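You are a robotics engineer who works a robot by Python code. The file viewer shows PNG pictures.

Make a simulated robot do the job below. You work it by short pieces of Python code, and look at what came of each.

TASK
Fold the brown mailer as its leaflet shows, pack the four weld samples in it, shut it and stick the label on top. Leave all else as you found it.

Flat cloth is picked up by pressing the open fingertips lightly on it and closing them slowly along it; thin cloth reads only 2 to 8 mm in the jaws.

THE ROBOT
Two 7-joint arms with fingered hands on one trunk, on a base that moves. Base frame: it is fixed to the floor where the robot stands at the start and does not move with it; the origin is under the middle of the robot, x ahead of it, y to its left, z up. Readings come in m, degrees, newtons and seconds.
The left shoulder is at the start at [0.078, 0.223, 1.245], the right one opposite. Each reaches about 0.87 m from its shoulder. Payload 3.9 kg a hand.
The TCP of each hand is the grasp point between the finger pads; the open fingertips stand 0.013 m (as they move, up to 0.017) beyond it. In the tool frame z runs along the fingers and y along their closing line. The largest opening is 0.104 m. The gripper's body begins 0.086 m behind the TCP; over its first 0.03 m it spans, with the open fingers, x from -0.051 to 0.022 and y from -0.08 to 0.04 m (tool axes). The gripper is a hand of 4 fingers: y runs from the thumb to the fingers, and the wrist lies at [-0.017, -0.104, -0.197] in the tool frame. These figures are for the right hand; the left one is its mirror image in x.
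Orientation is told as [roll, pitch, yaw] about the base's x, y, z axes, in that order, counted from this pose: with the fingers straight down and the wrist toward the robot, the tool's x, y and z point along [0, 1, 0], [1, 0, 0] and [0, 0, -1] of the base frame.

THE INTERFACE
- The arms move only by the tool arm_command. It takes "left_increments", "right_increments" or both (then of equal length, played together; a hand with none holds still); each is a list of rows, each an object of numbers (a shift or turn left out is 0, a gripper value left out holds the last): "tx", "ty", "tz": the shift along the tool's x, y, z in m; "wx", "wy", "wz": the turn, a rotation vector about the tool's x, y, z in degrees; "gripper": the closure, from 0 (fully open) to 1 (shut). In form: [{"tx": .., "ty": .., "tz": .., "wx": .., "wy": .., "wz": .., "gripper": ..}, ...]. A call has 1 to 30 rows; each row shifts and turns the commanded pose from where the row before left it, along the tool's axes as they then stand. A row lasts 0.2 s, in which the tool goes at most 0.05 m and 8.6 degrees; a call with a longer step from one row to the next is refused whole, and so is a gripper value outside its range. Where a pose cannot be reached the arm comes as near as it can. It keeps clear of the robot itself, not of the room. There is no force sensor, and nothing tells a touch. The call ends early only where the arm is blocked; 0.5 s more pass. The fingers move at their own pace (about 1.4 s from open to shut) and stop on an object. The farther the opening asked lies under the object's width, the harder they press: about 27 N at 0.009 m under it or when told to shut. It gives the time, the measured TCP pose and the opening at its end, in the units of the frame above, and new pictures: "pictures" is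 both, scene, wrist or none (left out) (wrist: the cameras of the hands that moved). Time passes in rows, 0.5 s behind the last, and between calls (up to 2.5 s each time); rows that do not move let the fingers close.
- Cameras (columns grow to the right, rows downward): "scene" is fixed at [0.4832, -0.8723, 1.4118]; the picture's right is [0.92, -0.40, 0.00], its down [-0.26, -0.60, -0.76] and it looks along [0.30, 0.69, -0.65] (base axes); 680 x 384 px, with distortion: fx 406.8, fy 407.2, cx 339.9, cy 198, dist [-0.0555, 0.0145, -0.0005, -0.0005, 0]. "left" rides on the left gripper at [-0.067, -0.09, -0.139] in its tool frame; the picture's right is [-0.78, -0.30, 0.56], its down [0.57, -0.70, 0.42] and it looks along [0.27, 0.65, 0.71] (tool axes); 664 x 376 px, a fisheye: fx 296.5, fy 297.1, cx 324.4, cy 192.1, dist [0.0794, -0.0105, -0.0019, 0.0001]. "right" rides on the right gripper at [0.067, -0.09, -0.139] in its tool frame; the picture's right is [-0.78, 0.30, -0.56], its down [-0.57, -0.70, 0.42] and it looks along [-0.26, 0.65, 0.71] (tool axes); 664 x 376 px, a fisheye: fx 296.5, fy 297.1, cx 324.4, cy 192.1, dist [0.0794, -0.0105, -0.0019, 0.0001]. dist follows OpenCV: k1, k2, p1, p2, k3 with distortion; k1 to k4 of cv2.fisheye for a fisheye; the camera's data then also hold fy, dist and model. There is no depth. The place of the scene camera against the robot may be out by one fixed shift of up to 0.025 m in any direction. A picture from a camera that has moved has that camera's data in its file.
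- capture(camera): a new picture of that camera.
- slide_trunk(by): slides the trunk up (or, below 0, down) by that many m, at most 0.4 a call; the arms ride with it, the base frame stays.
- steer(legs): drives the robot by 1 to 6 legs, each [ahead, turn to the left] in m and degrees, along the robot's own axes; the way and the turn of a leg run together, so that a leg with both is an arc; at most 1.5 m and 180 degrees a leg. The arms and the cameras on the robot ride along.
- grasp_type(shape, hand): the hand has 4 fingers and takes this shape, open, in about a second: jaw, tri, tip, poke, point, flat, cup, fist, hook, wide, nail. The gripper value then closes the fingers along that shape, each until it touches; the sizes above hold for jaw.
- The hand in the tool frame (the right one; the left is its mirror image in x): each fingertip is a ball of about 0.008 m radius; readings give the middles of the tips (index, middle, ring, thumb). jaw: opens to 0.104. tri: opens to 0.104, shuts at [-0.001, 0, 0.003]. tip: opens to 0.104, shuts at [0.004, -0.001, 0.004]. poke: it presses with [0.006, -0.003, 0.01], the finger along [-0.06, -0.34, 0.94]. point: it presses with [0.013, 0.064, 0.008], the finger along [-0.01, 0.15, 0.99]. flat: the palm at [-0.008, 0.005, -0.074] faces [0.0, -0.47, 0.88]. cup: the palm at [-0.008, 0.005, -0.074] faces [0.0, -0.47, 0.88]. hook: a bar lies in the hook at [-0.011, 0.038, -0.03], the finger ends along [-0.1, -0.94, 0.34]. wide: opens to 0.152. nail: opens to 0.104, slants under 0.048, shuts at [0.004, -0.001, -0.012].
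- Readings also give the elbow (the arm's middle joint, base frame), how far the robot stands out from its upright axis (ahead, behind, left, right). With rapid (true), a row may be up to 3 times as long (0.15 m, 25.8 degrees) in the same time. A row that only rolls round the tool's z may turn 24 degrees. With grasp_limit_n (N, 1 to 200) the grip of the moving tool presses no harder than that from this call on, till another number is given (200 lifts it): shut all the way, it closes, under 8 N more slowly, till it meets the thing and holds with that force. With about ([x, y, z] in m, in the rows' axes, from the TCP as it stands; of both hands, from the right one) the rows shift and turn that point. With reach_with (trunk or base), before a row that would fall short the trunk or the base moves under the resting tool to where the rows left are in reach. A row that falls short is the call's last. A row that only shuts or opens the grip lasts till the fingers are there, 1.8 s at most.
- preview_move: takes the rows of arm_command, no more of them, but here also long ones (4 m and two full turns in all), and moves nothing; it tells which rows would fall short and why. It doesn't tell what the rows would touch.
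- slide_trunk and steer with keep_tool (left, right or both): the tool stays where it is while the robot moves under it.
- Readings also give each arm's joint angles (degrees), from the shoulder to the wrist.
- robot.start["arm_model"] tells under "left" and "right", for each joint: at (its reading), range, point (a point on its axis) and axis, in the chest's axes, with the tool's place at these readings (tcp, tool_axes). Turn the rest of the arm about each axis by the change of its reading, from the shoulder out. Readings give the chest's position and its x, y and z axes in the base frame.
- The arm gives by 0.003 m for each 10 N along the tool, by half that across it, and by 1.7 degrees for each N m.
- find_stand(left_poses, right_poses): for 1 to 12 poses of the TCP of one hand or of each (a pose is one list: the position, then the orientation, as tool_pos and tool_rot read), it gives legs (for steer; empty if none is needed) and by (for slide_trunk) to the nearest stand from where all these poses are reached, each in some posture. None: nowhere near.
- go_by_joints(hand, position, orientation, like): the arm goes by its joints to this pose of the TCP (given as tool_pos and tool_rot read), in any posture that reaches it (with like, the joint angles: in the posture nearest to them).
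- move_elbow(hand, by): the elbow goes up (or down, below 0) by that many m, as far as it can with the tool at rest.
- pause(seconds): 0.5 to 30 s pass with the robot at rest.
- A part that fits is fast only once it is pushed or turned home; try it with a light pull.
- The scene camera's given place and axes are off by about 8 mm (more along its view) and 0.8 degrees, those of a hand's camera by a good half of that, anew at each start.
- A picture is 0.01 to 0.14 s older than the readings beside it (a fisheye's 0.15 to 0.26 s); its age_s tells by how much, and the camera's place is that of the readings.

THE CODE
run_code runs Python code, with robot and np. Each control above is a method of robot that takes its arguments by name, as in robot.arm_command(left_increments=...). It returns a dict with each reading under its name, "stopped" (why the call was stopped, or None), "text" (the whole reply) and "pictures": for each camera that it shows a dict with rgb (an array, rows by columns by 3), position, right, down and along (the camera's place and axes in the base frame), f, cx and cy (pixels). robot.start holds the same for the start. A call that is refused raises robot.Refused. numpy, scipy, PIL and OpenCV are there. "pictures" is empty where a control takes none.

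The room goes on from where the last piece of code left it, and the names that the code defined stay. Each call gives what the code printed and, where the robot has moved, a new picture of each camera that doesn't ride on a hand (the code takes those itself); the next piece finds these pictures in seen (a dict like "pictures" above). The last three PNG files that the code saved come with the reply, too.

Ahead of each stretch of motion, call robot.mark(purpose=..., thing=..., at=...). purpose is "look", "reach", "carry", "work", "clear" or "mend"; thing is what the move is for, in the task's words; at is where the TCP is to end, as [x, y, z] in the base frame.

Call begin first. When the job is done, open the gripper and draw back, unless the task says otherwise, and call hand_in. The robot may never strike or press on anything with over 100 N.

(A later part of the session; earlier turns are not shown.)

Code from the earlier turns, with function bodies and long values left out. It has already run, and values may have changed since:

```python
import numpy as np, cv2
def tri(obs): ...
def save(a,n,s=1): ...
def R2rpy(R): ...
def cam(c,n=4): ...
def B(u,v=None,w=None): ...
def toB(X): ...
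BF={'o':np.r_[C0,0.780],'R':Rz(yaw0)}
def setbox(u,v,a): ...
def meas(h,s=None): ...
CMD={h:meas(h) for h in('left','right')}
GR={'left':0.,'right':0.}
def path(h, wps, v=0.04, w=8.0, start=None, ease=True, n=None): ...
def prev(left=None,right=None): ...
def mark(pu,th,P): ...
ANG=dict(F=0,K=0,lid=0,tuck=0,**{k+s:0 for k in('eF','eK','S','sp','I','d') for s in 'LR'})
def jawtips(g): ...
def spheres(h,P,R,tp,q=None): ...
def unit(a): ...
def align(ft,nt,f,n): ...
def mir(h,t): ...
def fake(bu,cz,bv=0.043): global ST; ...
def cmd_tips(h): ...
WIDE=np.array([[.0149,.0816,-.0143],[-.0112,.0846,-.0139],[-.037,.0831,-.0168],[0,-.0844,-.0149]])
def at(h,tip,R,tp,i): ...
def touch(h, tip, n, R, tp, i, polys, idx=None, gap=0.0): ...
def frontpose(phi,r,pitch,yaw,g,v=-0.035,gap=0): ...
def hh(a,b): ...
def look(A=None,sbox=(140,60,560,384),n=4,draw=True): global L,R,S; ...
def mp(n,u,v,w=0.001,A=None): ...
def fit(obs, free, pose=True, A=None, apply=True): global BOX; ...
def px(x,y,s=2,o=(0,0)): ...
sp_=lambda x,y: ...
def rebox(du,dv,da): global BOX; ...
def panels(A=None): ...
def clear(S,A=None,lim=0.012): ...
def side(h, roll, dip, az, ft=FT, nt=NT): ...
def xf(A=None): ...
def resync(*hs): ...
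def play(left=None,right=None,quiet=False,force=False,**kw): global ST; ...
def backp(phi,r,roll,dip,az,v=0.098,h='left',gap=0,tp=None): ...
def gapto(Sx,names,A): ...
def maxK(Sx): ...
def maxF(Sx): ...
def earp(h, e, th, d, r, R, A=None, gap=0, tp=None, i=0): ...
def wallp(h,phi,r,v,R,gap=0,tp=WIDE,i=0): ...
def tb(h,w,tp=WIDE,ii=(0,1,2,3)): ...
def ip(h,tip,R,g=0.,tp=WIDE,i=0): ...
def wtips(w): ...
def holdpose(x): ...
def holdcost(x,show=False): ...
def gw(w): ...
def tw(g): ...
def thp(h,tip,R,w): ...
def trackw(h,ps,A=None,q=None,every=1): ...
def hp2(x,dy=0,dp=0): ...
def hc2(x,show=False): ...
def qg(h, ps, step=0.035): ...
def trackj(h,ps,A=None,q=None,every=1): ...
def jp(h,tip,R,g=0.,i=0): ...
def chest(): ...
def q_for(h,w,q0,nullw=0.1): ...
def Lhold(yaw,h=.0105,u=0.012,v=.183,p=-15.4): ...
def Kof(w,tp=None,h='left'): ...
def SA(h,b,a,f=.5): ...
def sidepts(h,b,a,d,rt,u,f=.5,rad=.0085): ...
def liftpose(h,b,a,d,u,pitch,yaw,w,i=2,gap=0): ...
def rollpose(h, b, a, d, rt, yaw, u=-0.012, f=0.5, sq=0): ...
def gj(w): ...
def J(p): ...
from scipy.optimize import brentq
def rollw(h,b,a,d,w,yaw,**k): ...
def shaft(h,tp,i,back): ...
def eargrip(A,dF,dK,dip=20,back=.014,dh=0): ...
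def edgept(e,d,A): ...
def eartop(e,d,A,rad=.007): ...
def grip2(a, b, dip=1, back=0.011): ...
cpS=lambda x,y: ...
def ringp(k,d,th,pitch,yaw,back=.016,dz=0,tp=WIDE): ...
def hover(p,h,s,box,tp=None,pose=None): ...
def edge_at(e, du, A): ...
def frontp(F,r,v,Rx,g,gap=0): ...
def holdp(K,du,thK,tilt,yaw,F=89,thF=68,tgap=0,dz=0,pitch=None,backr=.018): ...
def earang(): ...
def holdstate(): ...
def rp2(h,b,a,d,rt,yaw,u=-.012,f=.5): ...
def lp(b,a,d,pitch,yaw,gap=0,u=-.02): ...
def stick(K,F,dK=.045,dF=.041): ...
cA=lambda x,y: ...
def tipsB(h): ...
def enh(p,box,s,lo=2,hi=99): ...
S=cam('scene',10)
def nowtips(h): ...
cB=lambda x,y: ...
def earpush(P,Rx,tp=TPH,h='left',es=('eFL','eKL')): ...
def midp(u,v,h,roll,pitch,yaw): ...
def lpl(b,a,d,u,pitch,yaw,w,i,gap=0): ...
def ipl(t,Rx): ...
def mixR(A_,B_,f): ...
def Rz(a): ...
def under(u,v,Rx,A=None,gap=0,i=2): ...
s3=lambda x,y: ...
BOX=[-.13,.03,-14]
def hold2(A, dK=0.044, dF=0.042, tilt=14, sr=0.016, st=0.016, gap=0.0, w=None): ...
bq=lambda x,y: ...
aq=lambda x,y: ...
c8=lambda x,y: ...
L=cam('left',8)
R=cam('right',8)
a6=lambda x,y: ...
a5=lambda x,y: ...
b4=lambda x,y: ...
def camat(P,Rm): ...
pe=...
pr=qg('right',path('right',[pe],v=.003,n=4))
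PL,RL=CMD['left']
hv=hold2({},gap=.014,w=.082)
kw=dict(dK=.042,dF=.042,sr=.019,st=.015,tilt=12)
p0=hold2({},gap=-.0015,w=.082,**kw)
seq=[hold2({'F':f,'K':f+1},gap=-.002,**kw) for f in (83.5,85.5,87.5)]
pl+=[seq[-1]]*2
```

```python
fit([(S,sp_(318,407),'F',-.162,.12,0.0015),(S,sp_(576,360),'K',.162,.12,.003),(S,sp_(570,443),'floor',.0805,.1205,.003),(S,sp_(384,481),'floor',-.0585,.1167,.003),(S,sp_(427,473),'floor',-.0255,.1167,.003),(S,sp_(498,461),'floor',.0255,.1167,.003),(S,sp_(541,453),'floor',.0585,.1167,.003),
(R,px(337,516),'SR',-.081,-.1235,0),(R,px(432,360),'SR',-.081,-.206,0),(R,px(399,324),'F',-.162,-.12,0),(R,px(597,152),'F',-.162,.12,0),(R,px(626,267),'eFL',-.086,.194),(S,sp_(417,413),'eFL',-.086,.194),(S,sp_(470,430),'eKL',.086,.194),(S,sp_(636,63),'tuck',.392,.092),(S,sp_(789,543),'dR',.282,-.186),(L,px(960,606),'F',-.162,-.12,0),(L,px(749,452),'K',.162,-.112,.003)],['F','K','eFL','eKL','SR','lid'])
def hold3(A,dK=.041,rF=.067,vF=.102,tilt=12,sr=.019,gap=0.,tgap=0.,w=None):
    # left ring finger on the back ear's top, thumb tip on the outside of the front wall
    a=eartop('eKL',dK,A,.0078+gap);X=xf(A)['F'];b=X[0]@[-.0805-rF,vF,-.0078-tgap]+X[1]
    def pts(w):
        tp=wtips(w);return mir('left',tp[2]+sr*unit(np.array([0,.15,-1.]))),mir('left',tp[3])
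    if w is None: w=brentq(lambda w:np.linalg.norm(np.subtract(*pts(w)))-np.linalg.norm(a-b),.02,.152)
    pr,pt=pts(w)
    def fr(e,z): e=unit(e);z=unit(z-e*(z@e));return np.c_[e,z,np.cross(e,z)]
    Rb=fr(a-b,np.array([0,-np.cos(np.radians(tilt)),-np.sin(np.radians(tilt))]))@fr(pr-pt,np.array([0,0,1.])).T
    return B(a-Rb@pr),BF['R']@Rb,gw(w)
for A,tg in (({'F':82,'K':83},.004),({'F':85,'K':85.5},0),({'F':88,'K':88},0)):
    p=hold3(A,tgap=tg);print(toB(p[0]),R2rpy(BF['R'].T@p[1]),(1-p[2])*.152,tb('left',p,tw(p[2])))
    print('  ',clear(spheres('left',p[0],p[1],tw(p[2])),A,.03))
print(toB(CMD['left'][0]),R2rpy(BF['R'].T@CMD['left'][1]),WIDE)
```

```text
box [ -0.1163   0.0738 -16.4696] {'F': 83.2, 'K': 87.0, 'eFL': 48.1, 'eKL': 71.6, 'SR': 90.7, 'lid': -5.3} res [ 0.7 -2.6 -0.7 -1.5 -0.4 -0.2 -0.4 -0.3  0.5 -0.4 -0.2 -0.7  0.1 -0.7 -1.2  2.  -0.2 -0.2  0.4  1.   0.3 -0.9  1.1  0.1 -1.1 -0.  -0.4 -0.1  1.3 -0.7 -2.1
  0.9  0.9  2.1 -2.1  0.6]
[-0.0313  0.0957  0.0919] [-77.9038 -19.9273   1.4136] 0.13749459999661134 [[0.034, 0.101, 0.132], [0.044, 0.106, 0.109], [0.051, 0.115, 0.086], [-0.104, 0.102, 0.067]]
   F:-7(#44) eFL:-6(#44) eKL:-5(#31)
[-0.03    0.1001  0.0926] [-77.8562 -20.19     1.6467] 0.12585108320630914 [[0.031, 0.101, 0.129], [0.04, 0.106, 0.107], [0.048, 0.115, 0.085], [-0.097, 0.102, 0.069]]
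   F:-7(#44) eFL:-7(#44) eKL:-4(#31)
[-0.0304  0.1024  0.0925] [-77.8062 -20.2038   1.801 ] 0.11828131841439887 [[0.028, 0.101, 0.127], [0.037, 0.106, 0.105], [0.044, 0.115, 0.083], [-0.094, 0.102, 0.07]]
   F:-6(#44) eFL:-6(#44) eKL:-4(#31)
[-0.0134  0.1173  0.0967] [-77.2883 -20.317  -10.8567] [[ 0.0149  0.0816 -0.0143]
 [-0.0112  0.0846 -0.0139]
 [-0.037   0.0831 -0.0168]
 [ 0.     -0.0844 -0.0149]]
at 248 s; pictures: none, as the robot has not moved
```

```python
k3=dict(sr=.024,vF=.106,dK=.040)
A1={'F':82,'K':83,'eFL':55};land=hold3(A1,tgap=.009,gap=-.001,**k3)
for A,tg in ((A1,.009),({'F':85,'K':85.5,'eFL':55},.003),({'F':88,'K':88,'eFL':55},.003)):
    p=hold3(A,tgap=tg,gap=-.001,**k3);print(toB(p[0]),R2rpy(BF['R'].T@p[1]),(1-p[2])*.152,tb('left',p,tw(p[2])))
    print('  ',clear(spheres('left',p[0],p[1],tw(p[2])),A,.03))
PL,RL=CMD['left']
pl=qg('left',path('left',[(PL+[0,0,.018],RL,GR['left']-.05),((PL+land[0])/2+[0,0,.032],mixR(RL,land[1],.5),(GR['left']+land[2])/2),(land[0]+[0,0,.03],land[1],land[2]),(land[0]+[0,0,.012],land[1],land[2])],v=.014))
trackw('left',pl,A1);prev(pl);
```

```text
[-0.0345  0.0938  0.0901] [-77.5456 -18.9093  -1.9757] 0.1410702700988434 [[0.033, 0.097, 0.13], [0.043, 0.102, 0.107], [0.05, 0.11, 0.084], [-0.109, 0.106, 0.067]]
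   F:-2(#44) eFL:-1(#44) eKL:-5(#30)
[-0.0321  0.0993  0.0912] [-77.5045 -19.1732  -1.9956] 0.1273378440093335 [[0.03, 0.096, 0.127], [0.039, 0.101, 0.105], [0.047, 0.11, 0.083], [-0.1, 0.106, 0.069]]
   F:-4(#44) eFL:-4(#44) eKL:-4(#30)
[-0.0323  0.1018  0.0913] [-77.4811 -19.0965  -2.0199] 0.11974132589772966 [[0.027, 0.096, 0.125], [0.036, 0.101, 0.103], [0.043, 0.11, 0.081], [-0.097, 0.106, 0.069]]
   F:-3(#44) eFL:-2(#44) eKL:-4(#30)
0 [[0.019, 0.105, 0.126], [0.035, 0.115, 0.087], [-0.05, 0.123, 0.089]] [  5.  29.   4.  94. 120. -77. -13.] e0.000 m38 eFL:-1(#44) eKL:0(#31)
1 [[0.022, 0.104, 0.139], [0.039, 0.115, 0.099], [-0.054, 0.123, 0.099]] [  5.  28.   6.  96. 118. -77. -11.] e0.000 m37 eFL:8(#44) eKL:11(#31)
2 [[0.026, 0.098, 0.151], [0.043, 0.11, 0.11], [-0.069, 0.116, 0.105]] [  2.  26.   7. 102. 115. -75.  -8.] e0.000 m40 
3 [[0.028, 0.091, 0.157], [0.045, 0.104, 0.114], [-0.089, 0.107, 0.103]] [ -2.  25.   8. 107. 112. -72.  -6.] e0.000 m36 F:12(#46)
4 [[0.022, 0.087, 0.152], [0.038, 0.1, 0.109], [-0.096, 0.097, 0.099]] [ -6.  23.   8. 111. 110. -69.  -5.] e0.000 m32 F:8(#46)
5 [[0.033, 0.097, 0.15], [0.05, 0.11, 0.104], [-0.109, 0.106, 0.086]] [ -6.  22.   8. 110. 109. -70.  -6.] e0.000 m33 F:1(#44) eFL:3(#44)
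6 [[0.033, 0.097, 0.142], [0.05, 0.11, 0.096], [-0.109, 0.106, 0.079]] [ -6.  21.   8. 109. 109. -70.  -8.] e0.000 m35 F:-3(#44) eFL:-2(#44) eKL:6(#30)
7 rows: every row is in reach
left fingertips at the last pose, as now bent (base frame): [[0.644, -0.277, 0.902], [0.654, -0.273, 0.883], [0.666, -0.267, 0.865], [0.591, -0.266, 0.874]]
at 248 s; pictures: scene
```

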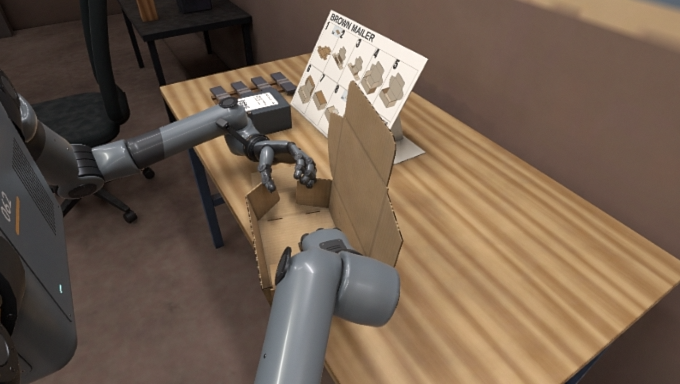

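```python
k3=dict(sr=.028,vF=.112,dK=.040,tilt=10)
land=hold3(A1,tgap=.014,gap=-.001,**k3);print(toB(land[0]),R2rpy(BF['R'].T@land[1]),(1-land[2])*.152,clear(spheres('left',land[0],land[1],tw(land[2])),A1,.03))
pl=qg('left',path('left',[(PL+[0,0,.02],RL,GR['left']-.07),((PL+land[0])/2+[0,0,.034],mixR(RL,land[1],.5),land[2]+.12),(land[0]+[0,0,.034],land[1],land[2]),(land[0]+[0,0,.024],land[1],land[2])],v=.013))
trackw('left',pl,A1)
mark('mend','front wall and back left ear of the mailer: take a wider hold',land[0])
play(pl,grasp_limit_n=7)
print(tipsB('right'),tipsB('left'));look(A1)
```

```text
[-0.0389  0.0944  0.0899] [-79.2386 -18.8575  -5.0529] 0.1440497086320452 F:4(#44) eFL:4(#44) eKL:-6(#30) table:27(#49)
0 [[0.019, 0.105, 0.126], [0.035, 0.115, 0.087], [-0.05, 0.123, 0.089]] [  5.  29.   4.  94. 120. -77. -13.] e0.000 m38 eFL:-1(#44) eKL:0(#31)
1 [[0.023, 0.104, 0.139], [0.04, 0.115, 0.1], [-0.055, 0.124, 0.099]] [  5.  28.   6.  96. 118. -77. -11.] e0.000 m37 eFL:8(#44) eKL:12(#31)
2 [[0.03, 0.1, 0.151], [0.047, 0.111, 0.11], [-0.068, 0.122, 0.103]] [  4.  27.   7.  99. 116. -77.  -9.] e0.000 m38 
3 [[0.034, 0.096, 0.162], [0.052, 0.107, 0.118], [-0.089, 0.119, 0.104]] [  1.  25.   8. 103. 115. -76.  -6.] e0.000 m39 
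4 [[0.03, 0.094, 0.165], [0.049, 0.105, 0.119], [-0.107, 0.113, 0.102]] [ -3.  24.   8. 107. 113. -74.  -5.] e0.000 m36 
5 [[0.03, 0.095, 0.161], [0.048, 0.106, 0.115], [-0.114, 0.112, 0.097]] [ -4.  22.   8. 109. 112. -73.  -5.] e0.000 m35 
6 [[0.03, 0.095, 0.154], [0.048, 0.106, 0.108], [-0.114, 0.112, 0.09]] [ -4.  22.   8. 108. 112. -74.  -6.] e0.000 m36 F:7(#44) eFL:9(#44)
left B [-0.039   0.0935  0.1149] err mm [-0.  -0.9  1. ] deg 0.2 w 0.1343 q [-4.5, 32.4, 2.2, 107.0, 121.3, -65.7, -10.5]
right B [-0.0035 -0.1118  0.0765] err mm [-1.2  1.1 -1.1] deg 1.0 w 0.0356 q [9.1, 48.8, -23.5, 131.1, 76.7, -59.2, -29.8]
[[-0.0125 -0.0879  0.0799]
 [ 0.007  -0.0861  0.0807]
 [ 0.0269 -0.092   0.0827]
 [-0.0022 -0.1357  0.0658]] [[ 0.0252  0.0898  0.1517]
 [ 0.0357  0.0954  0.1303]
 [ 0.0432  0.1017  0.1069]
 [-0.1104  0.1068  0.0918]]
at 250 s; pictures: scene, l.png, r.png, s.png
```

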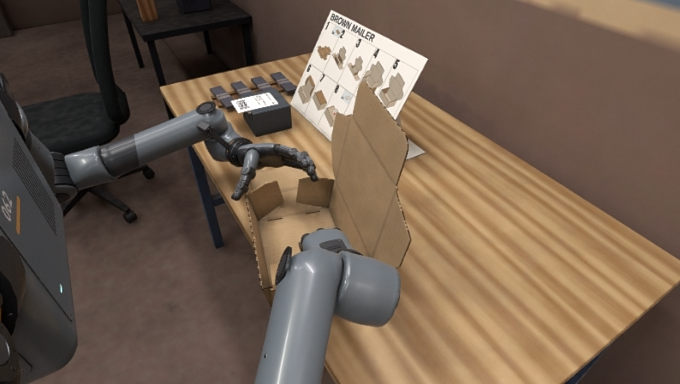

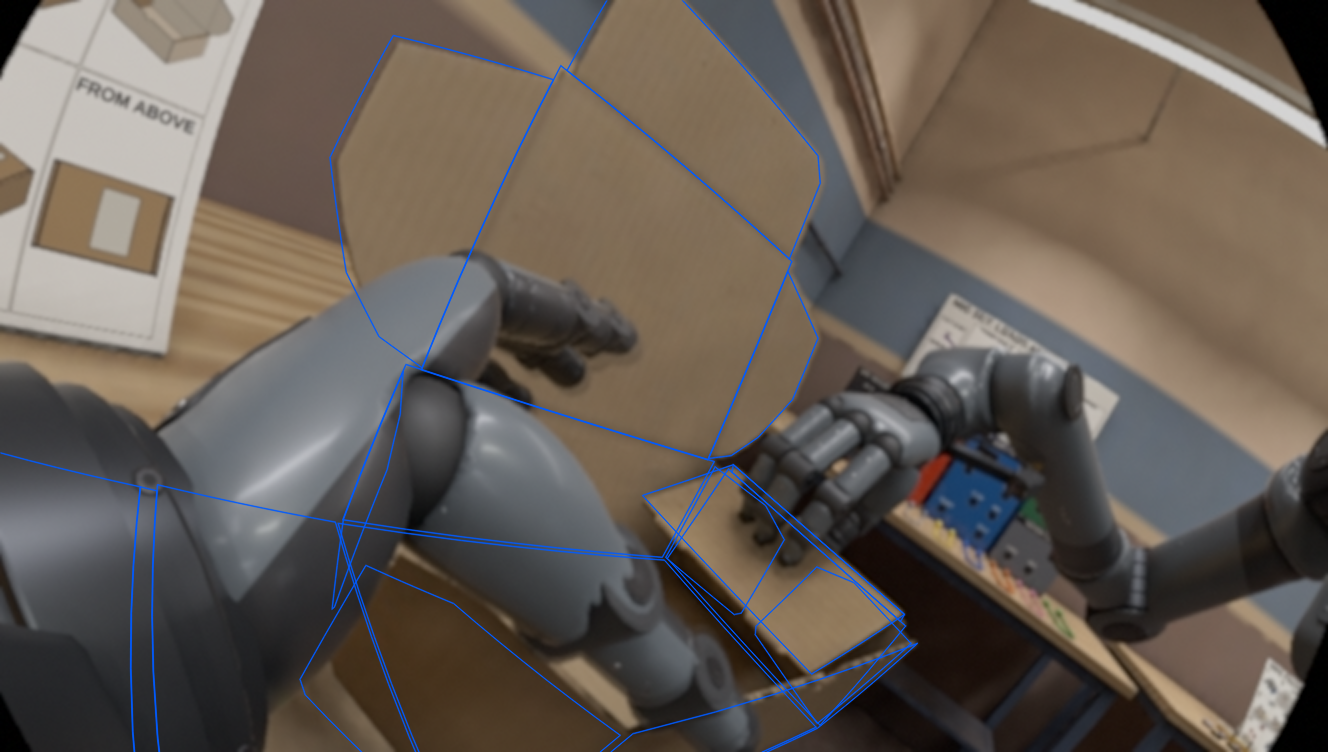

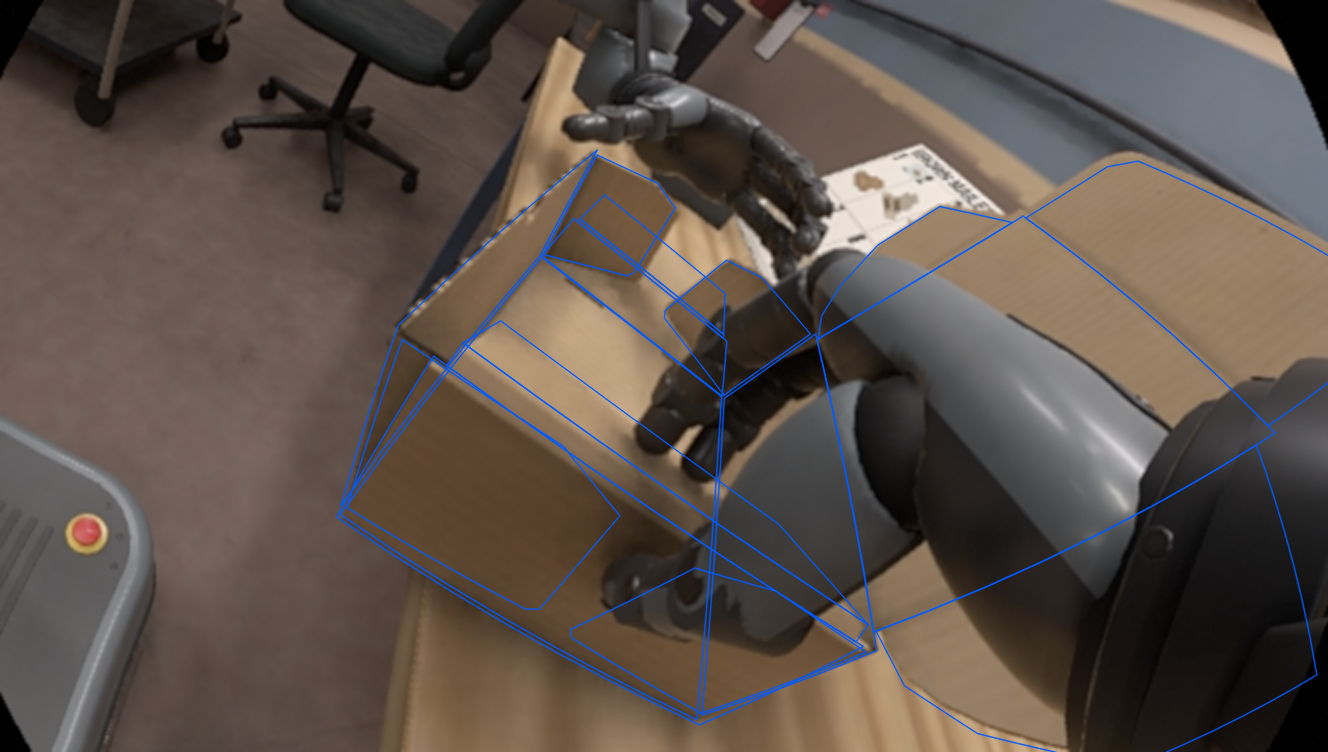

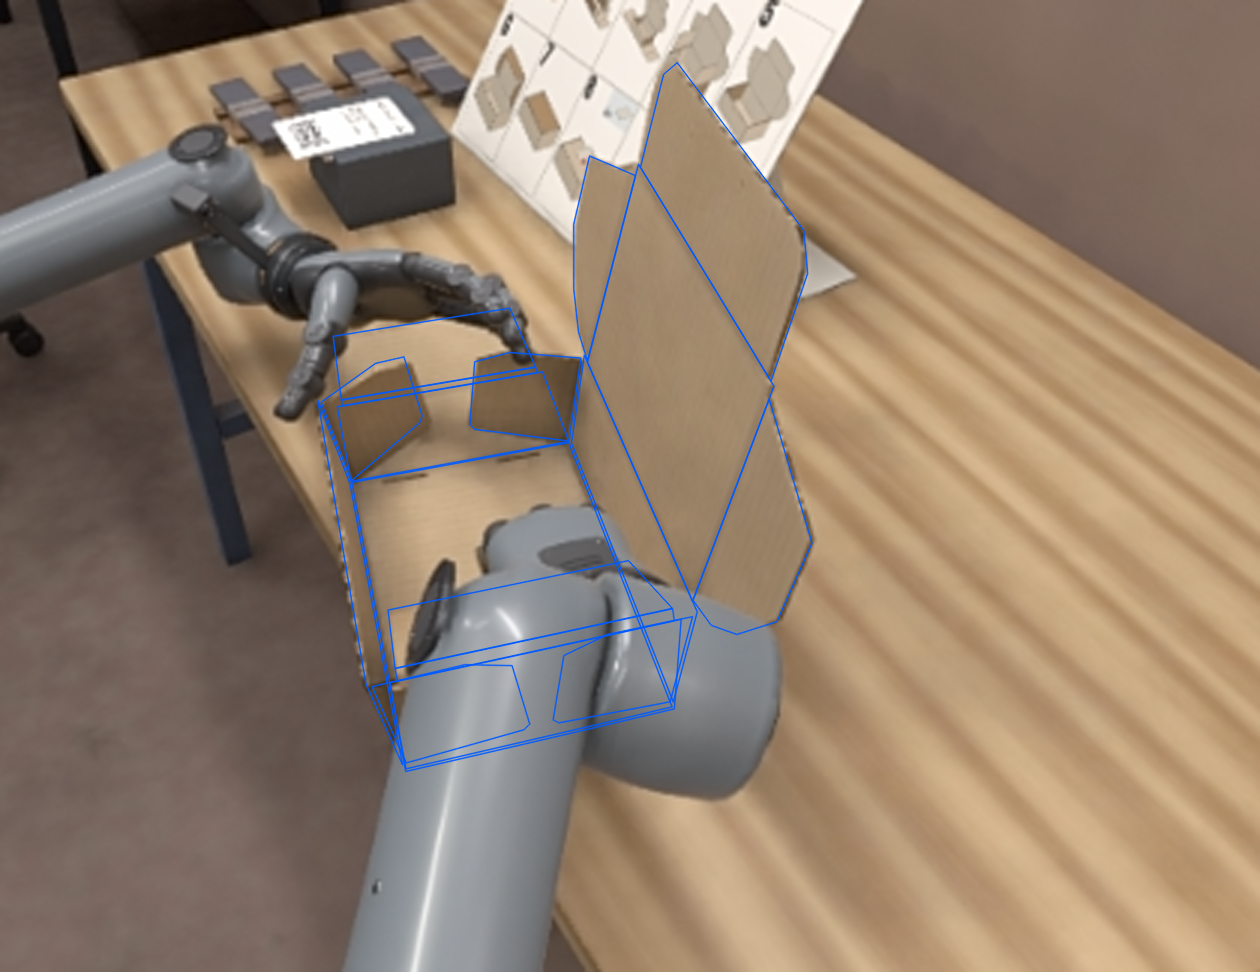

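```python
R=cam('right',8);S=cam('scene',8)
print(nowtips('left'))
save(enh(R,(270,30,430,160),7),'a.png');save(enh(S,(220,130,340,220),9),'b.png')
```

```text
[[ 0.0296  0.093   0.154 ]
 [ 0.0383  0.0961  0.131 ]
 [ 0.0474  0.1043  0.108 ]
 [-0.1125  0.1098  0.091 ]]
at 250 s; pictures: scene, a.png, b.png
```

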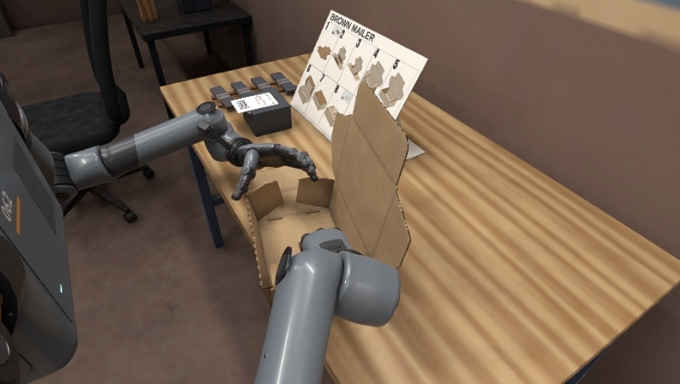

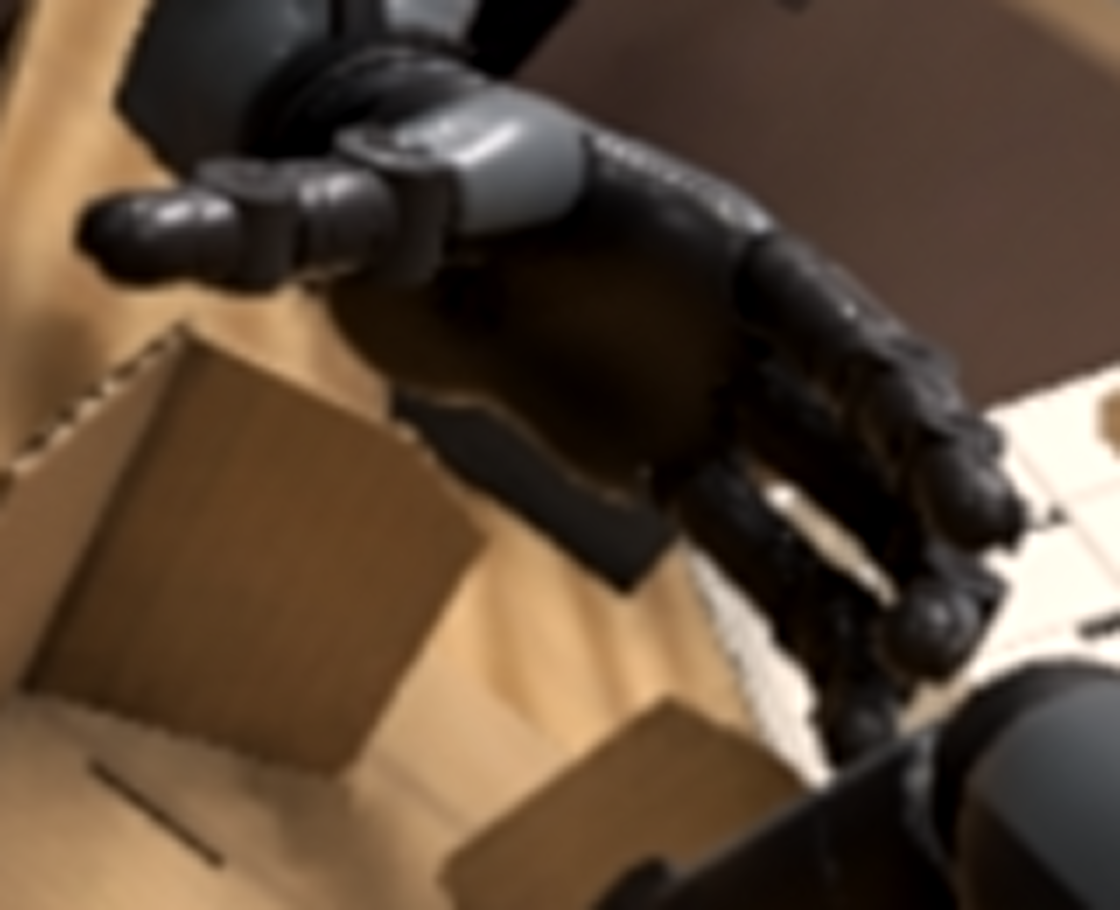

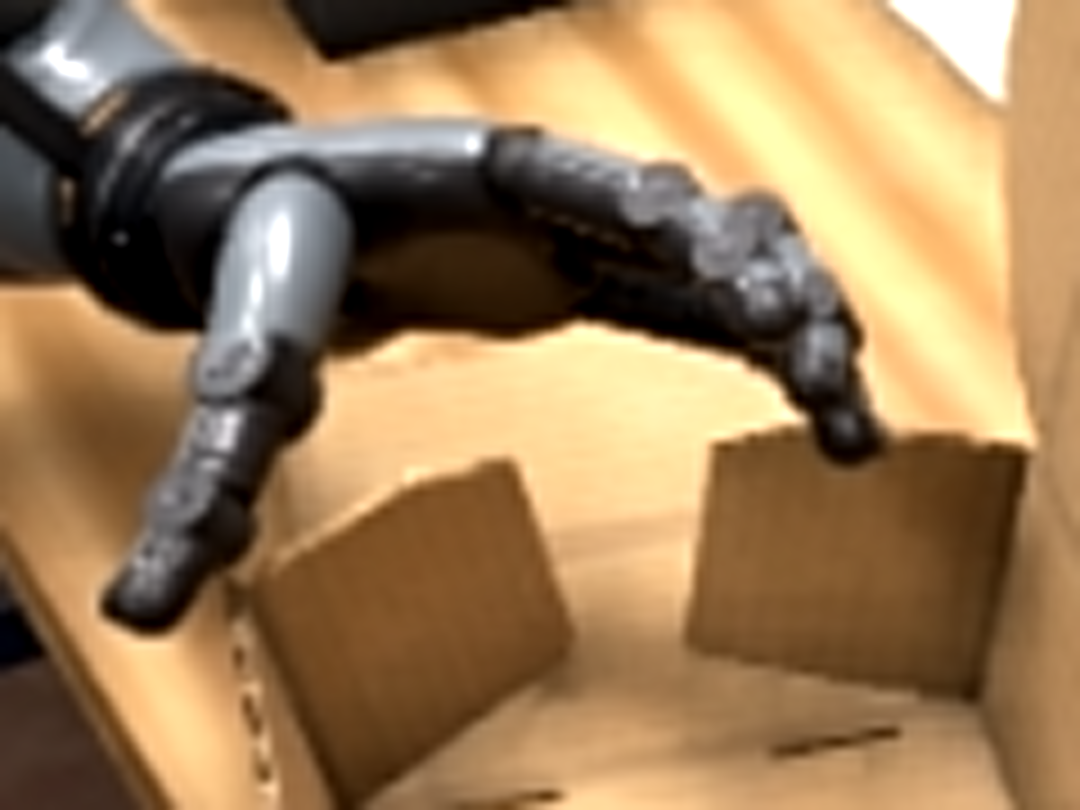

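```python
a7=lambda x,y:px(x,y,7,(270,30));s9=lambda x,y:px(x,y,9,(220,130))
pts={'tip':((135,240),(148,592)),'IP':((250,235),(198,515)),'MCP':((395,210),(255,385)),'base':((540,150),(292,225)),'rtip':((858,735),(847,432)),'rPIP':((825,620),(765,340)),'rMCP':((700,490),(590,285))}
PL,RL=meas('left')
for k,(a,b) in pts.items():
    r=tri([(R,a7(*a)),(S,s9(*b))]);X=np.array(r[0] if isinstance(r,tuple) else r);print(k,toB(X),'tool',RL.T@(X-PL),r[1:] if isinstance(r,tuple) else '')
```

```text
tip [-0.1107  0.1116  0.0888] tool [ 0.0034 -0.0776 -0.0113] ([array([-1.1, -0.6]), array([ 0.7, -0.2])],)
IP [-0.0969  0.1221  0.0994] tool [-0.0002 -0.062  -0.0238] ([array([-1.3, -0.8]), array([ 0.9, -0.2])],)
MCP [-0.0802  0.1454  0.1145] tool [-0.0049 -0.0434 -0.05  ] ([array([-0.9, -0.6]), array([ 0.6, -0.1])],)
base [-0.0664  0.1733  0.1365] tool [-0.0162 -0.0256 -0.0817] ([array([-0.5, -0.4]), array([ 0.4, -0.1])],)
rtip [0.0431 0.1081 0.1042] tool [ 0.0396  0.0727 -0.0146] ([array([1. , 1.5]), array([-1.1, -0.2])],)
rPIP [0.0317 0.1388 0.1097] tool [ 0.0356  0.0612 -0.0455] ([array([0.8, 1. ]), array([-0.8, -0.1])],)
rMCP [0.0004 0.1738 0.1064] tool [ 0.0339  0.0276 -0.0785] ([array([-0.8, -0.9]), array([0.8, 0. ])],)
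at 250 s; pictures: none, as the robot has not moved
```

```python
RP=np.array([.036,.0705,-.037]);TT=mir('left',WIDE[3])
def hold4(a,hT,vT,tilt=10,rp=RP,tt=TT,g=0.):
    D=np.linalg.norm(rp-tt);a=np.array(a);b=np.array([a[0]-np.sqrt(D*D-(a[1]-vT)**2-(a[2]-hT)**2),vT,hT])
    def fr(e,z): e=unit(e);z=unit(z-e*(z@e));return np.c_[e,z,np.cross(e,z)]
    Rb=fr(a-b,np.array([0,-np.cos(np.radians(tilt)),-np.sin(np.radians(tilt))]))@fr(rp-tt,np.array([0,0,1.])).T
    return B(a-Rb@rp),BF['R']@Rb,g
PL,RL=CMD['left'];print('now ring pt',toB(PL+RL@RP),toB(PL+RL@TT))
ws=[hold4([.043,.134,.100],.096,.115),hold4([.043,.134,.0905],.095,.115),hold4([.043,.134,.0895],.095,.115),hold4([.0385,.134,.088],.089,.115),hold4([.036,.134,.087],.079,.115),hold4([.036,.134,.087],.068,.115)]
for p in ws: print(toB(p[0]),R2rpy(BF['R'].T@p[1]),tb('left',p,WIDE,(2,3)),'IP',toB(p[0]+p[1]@[0,-.066,-.027]),clear(spheres('left',p[0],p[1],WIDE),A1,.02))
mark('reach','back left ear and front wall of the mailer',ws[-1][0])
play(ws+[ws[-1]])
print(tipsB('right'),tipsB('left'));look({'F':82,'K':87,'eFL':58})
```

```text
now ring pt [0.0405 0.1306 0.1098] [-0.1181  0.1161  0.0893]
[-0.0345  0.0956  0.1123] [-79.7342 -12.9395  -3.3069] [[0.055, 0.114, 0.098], [-0.116, 0.115, 0.096]] IP [-0.0983  0.1259  0.1022] F:12(#44) eFL:15(#44) eKL:7(#31)
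[-0.0337  0.0956  0.1069] [-79.9248  -9.8915  -3.2691] [[0.055, 0.114, 0.088], [-0.116, 0.115, 0.095]] IP [-0.098   0.1259  0.1002] F:11(#44) eFL:13(#44) eKL:-2(#31)
[-0.0336  0.0956  0.1064] [-79.9488  -9.5331  -3.265 ] [[0.055, 0.114, 0.087], [-0.116, 0.115, 0.095]] IP [-0.0979  0.1259  0.1001] F:11(#44) eFL:13(#44) eKL:-3(#31)
[-0.0386  0.0956  0.1027] [-79.8434 -11.1461  -3.2841] [[0.051, 0.114, 0.086], [-0.121, 0.115, 0.089]] IP [-0.1026  0.1259  0.0947] F:10(#44) eFL:12(#44) eKL:-4(#31)
[-0.0418  0.0956  0.0974] [-79.6527 -14.3764  -3.3263] [[0.048, 0.114, 0.086], [-0.123, 0.115, 0.079]] IP [-0.1053  0.1259  0.0857] F:10(#44) eFL:10(#37) eKL:-4(#31)
[-0.0423  0.0956  0.092 ] [-79.4553 -18.3456  -3.3856] [[0.048, 0.114, 0.087], [-0.122, 0.115, 0.068]] IP [-0.1049  0.1259  0.0759] F:11(#44) eFL:9(#37) eKL:-4(#31)
left B [-0.0425  0.0938  0.0941] err mm [-0.2 -1.8  2.1] deg 0.5 w 0.1514 q [-6.0, 31.0, 2.0, 105.6, 120.6, -65.3, -13.0]
right B [-0.0036 -0.1119  0.0765] err mm [-1.3  1.1 -1.1] deg 1.0 w 0.0356 q [9.1, 48.8, -23.5, 131.0, 76.7, -59.2, -29.8]
[[-0.0126 -0.0879  0.0799]
 [ 0.0069 -0.0861  0.0807]
 [ 0.0268 -0.092   0.0827]
 [-0.0023 -0.1357  0.0658]] [[ 0.0308  0.1001  0.1366]
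 [ 0.0408  0.1031  0.1124]
 [ 0.0488  0.1126  0.0899]
 [-0.1213  0.1121  0.0703]]
at 252 s; pictures: scene, l.png, r.png, s.png
```

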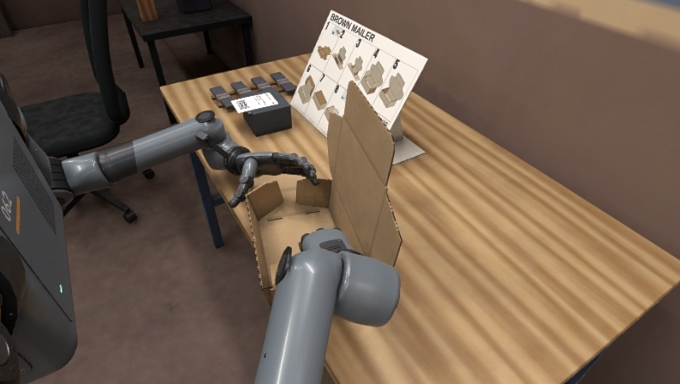

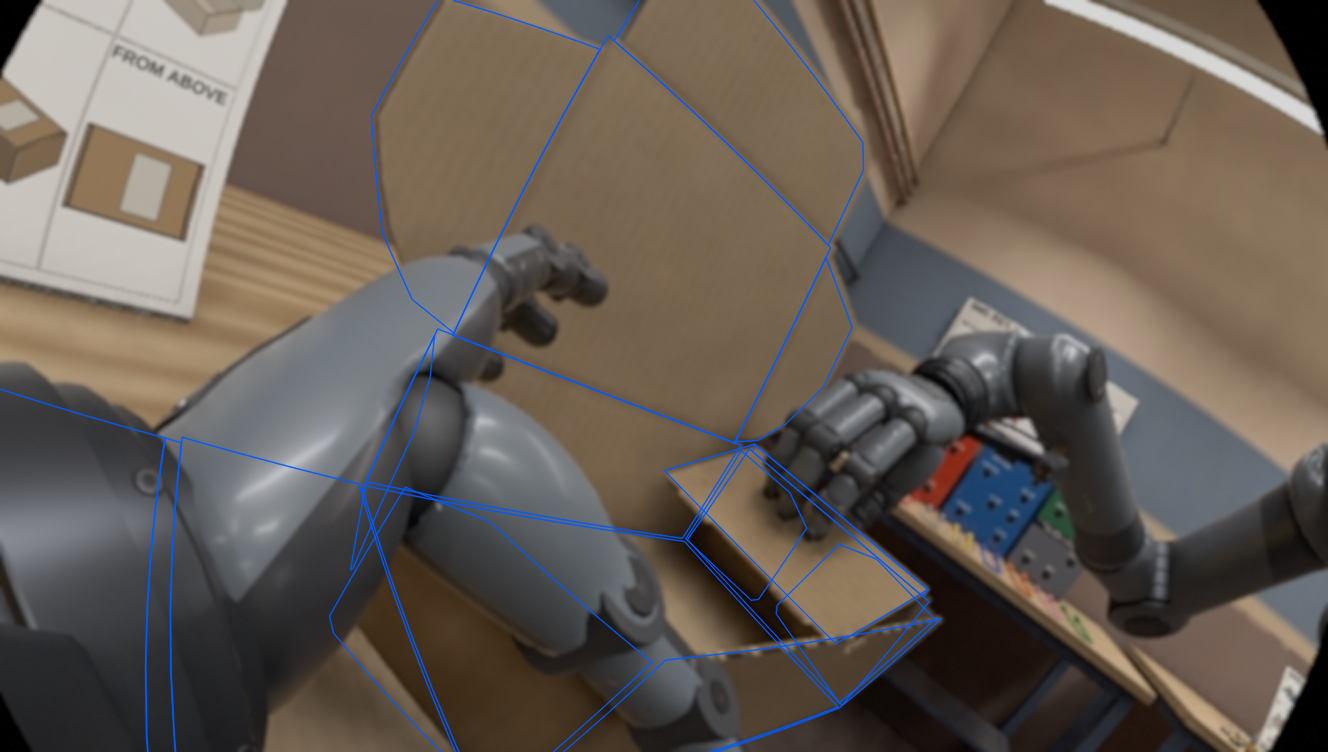

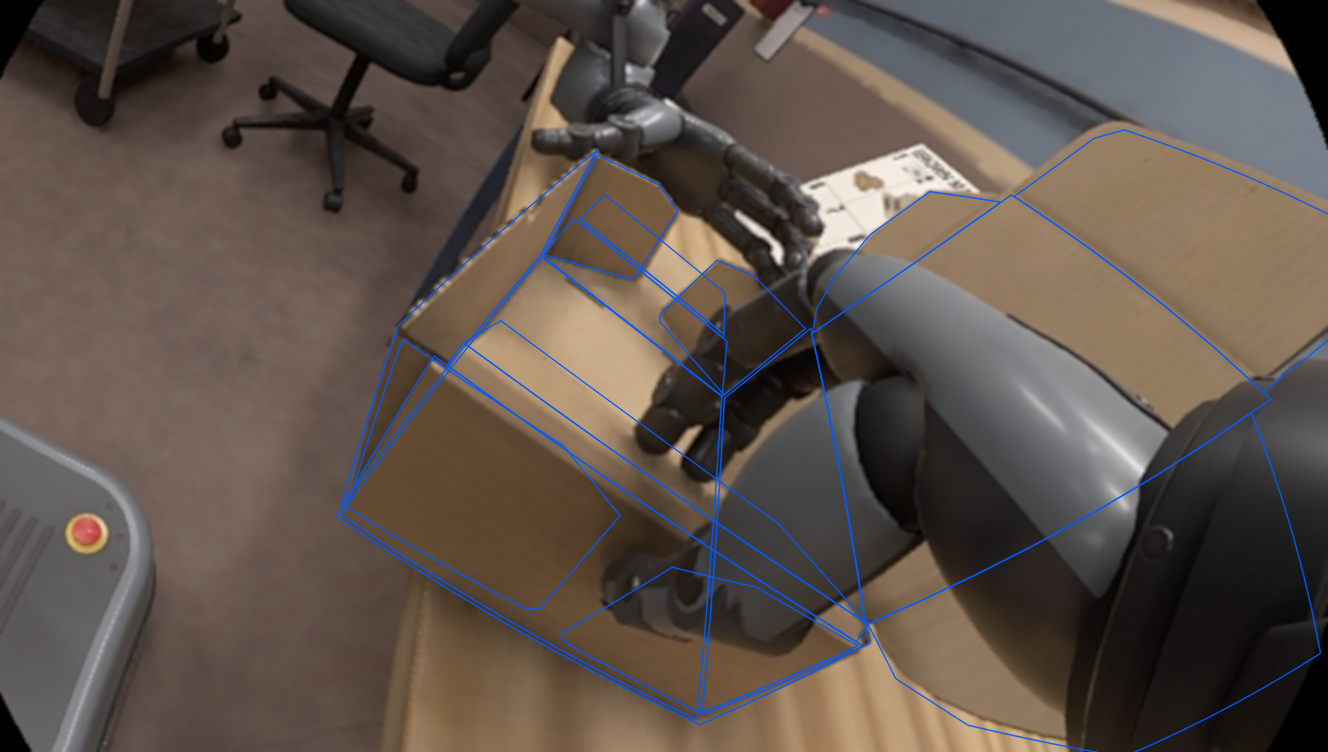

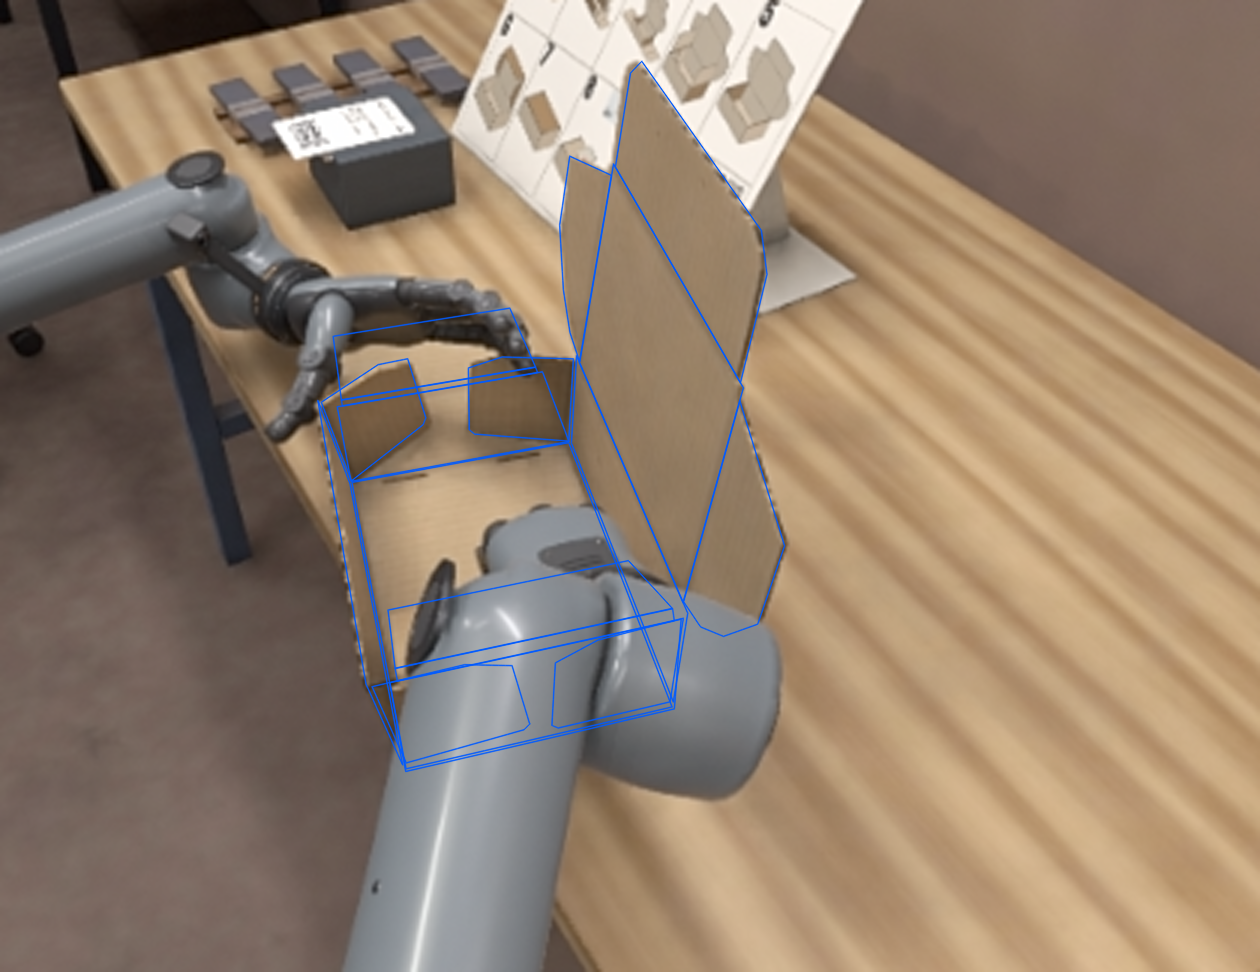

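```python
PL,RL=CMD['left'];pl=[]
for k in (1,2,3):
    p=(PL+BF['R']@[.0015*k,0,-.0007*k],RL,gw(.152-.007*k));pl+=[p,p]
pl+=[p]*2
mark('work','front wall of the mailer: push it upright',p[0])
play(pl)
print(tipsB('right'),tipsB('left'));look({'F':88,'K':88.5,'eFL':60})
```

```text
left B [-0.0386  0.0947  0.0919] err mm [-0.8 -0.9  2. ] deg 1.0 w 0.1397 q [-5.2, 30.7, 1.9, 104.6, 120.5, -65.5, -13.7]
right B [-0.004  -0.1119  0.0767] err mm [-1.7  1.1 -0.9] deg 1.0 w 0.0358 q [9.1, 48.8, -23.5, 131.0, 76.7, -59.2, -29.8]
[[-0.013  -0.088   0.0801]
 [ 0.0065 -0.0861  0.0809]
 [ 0.0264 -0.092   0.0829]
 [-0.0039 -0.1371  0.0655]] [[ 0.0268  0.0964  0.1306]
 [ 0.0376  0.1001  0.108 ]
 [ 0.0429  0.1044  0.0834]
 [-0.1087  0.106   0.0694]]
at 253 s; pictures: scene, l.png, r.png, s.png
```

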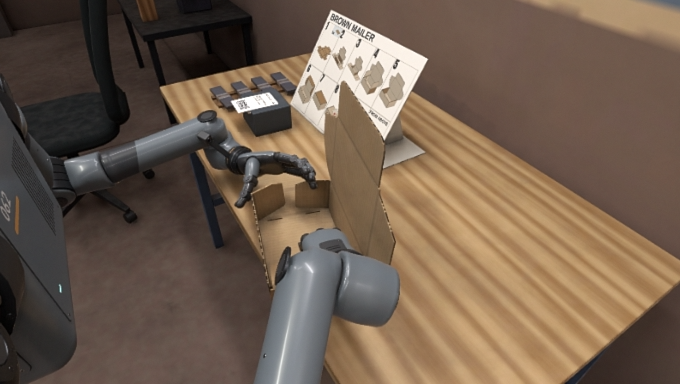

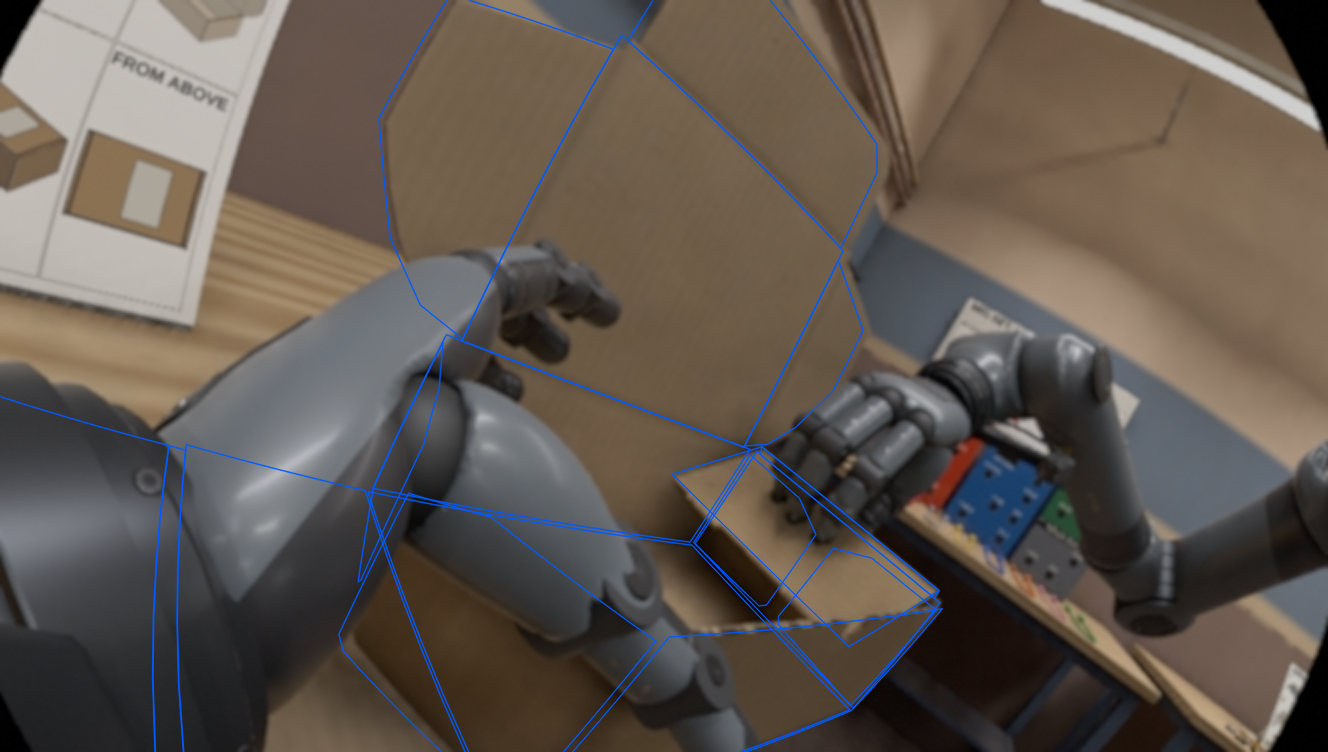

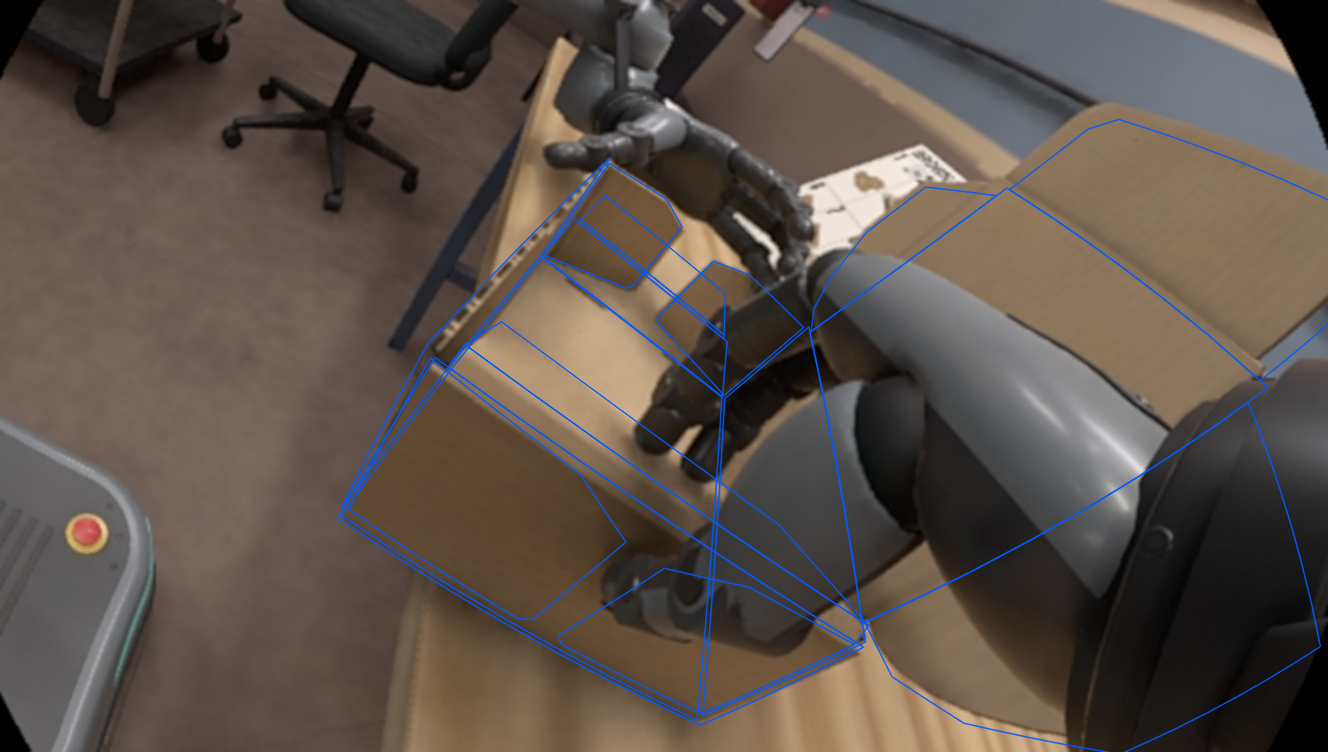

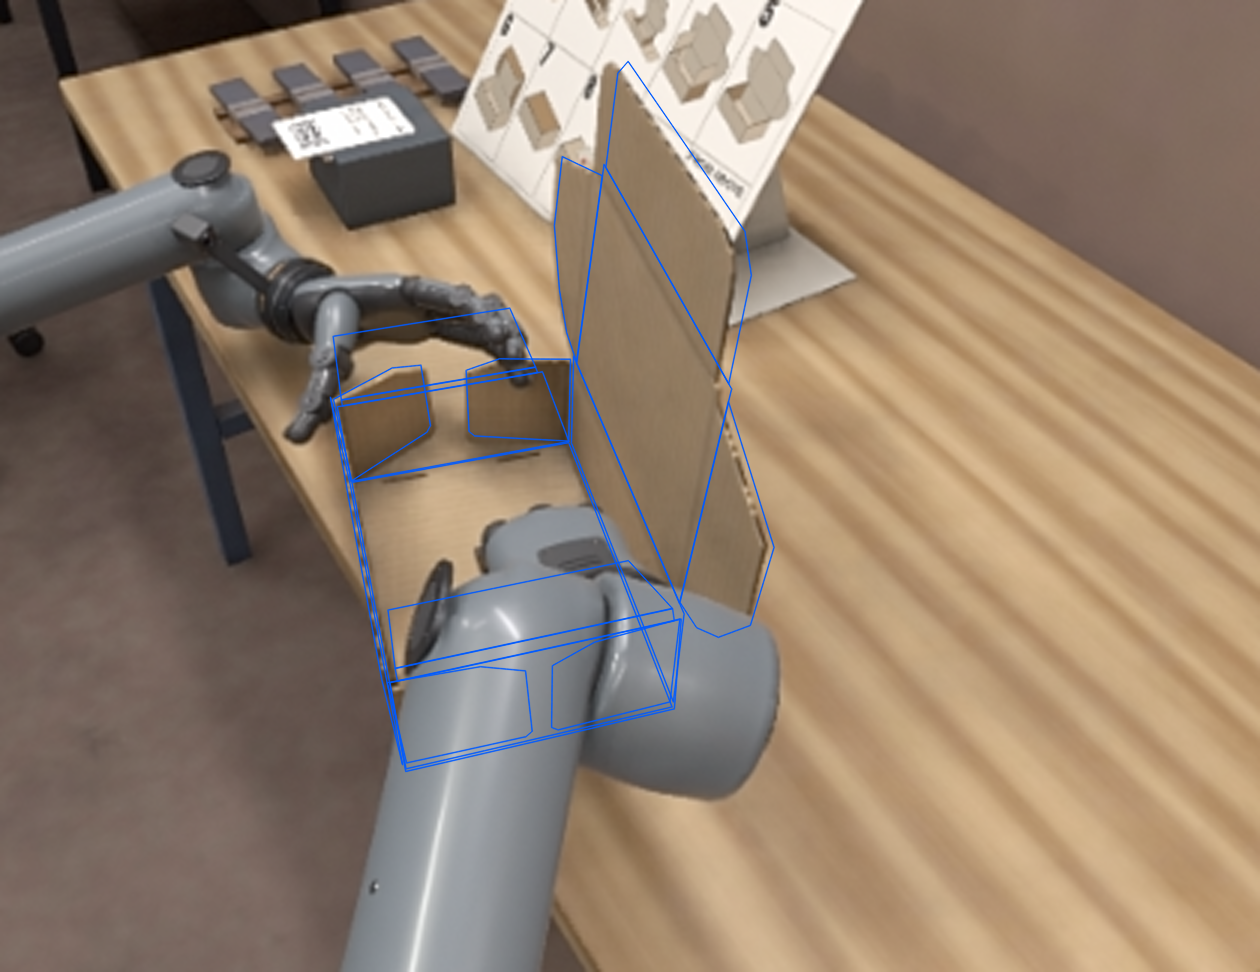

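```python
ANG.update(F=89.5,K=90,eFL=61)
tR=tipsB('right')
for a in(116,120,124):
    X=xf(SA('right',89,a,.33))['IR'];print(a,X[0].T@(tR[0]-X[1]))
sq=[]
for b,a,d,rt,f in((89,129,.0335,.061,.36),(89,138,.0335,.058,.39),(89.5,147,.034,.055,.42)):
    P,Rx,w=rollpose('right',b,a,d,rt,91,u=-.012,f=f);P=P-BF['R'][:,1]*.001;sq.append((P,Rx,gj(w)));print(a,toB(P),R2rpy(BF['R'].T@Rx),round(w,4),tb('right',sq[-1],jawtips(gj(w)),(0,3)))
print(toB(CMD['right'][0]),R2rpy(BF['R'].T@CMD['right'][1]),(1-GR['right'])*.104)
```

```text
116 [-0.013  -0.2487 -0.003 ]
120 [-0.013  -0.2481 -0.0055]
124 [-0.013  -0.2474 -0.008 ]
129 [-0.0032 -0.1138  0.0733] [ -0.     -17.6476  91.    ] 0.0299 [[-0.012, -0.091, 0.076], [-0.003, -0.136, 0.064]]
138 [-0.0033 -0.1146  0.0691] [  0.     -15.3329  91.    ] 0.0273 [[-0.012, -0.093, 0.071], [-0.003, -0.136, 0.061]]
147 [-0.0035 -0.1151  0.0648] [  0.     -12.2632  91.    ] 0.0243 [[-0.012, -0.095, 0.065], [-0.003, -0.135, 0.058]]
[-0.0023 -0.113   0.0776] [  0.     -18.3718  91.1958] 0.03684617896648957
at 253 s; pictures: none, as the robot has not moved
```

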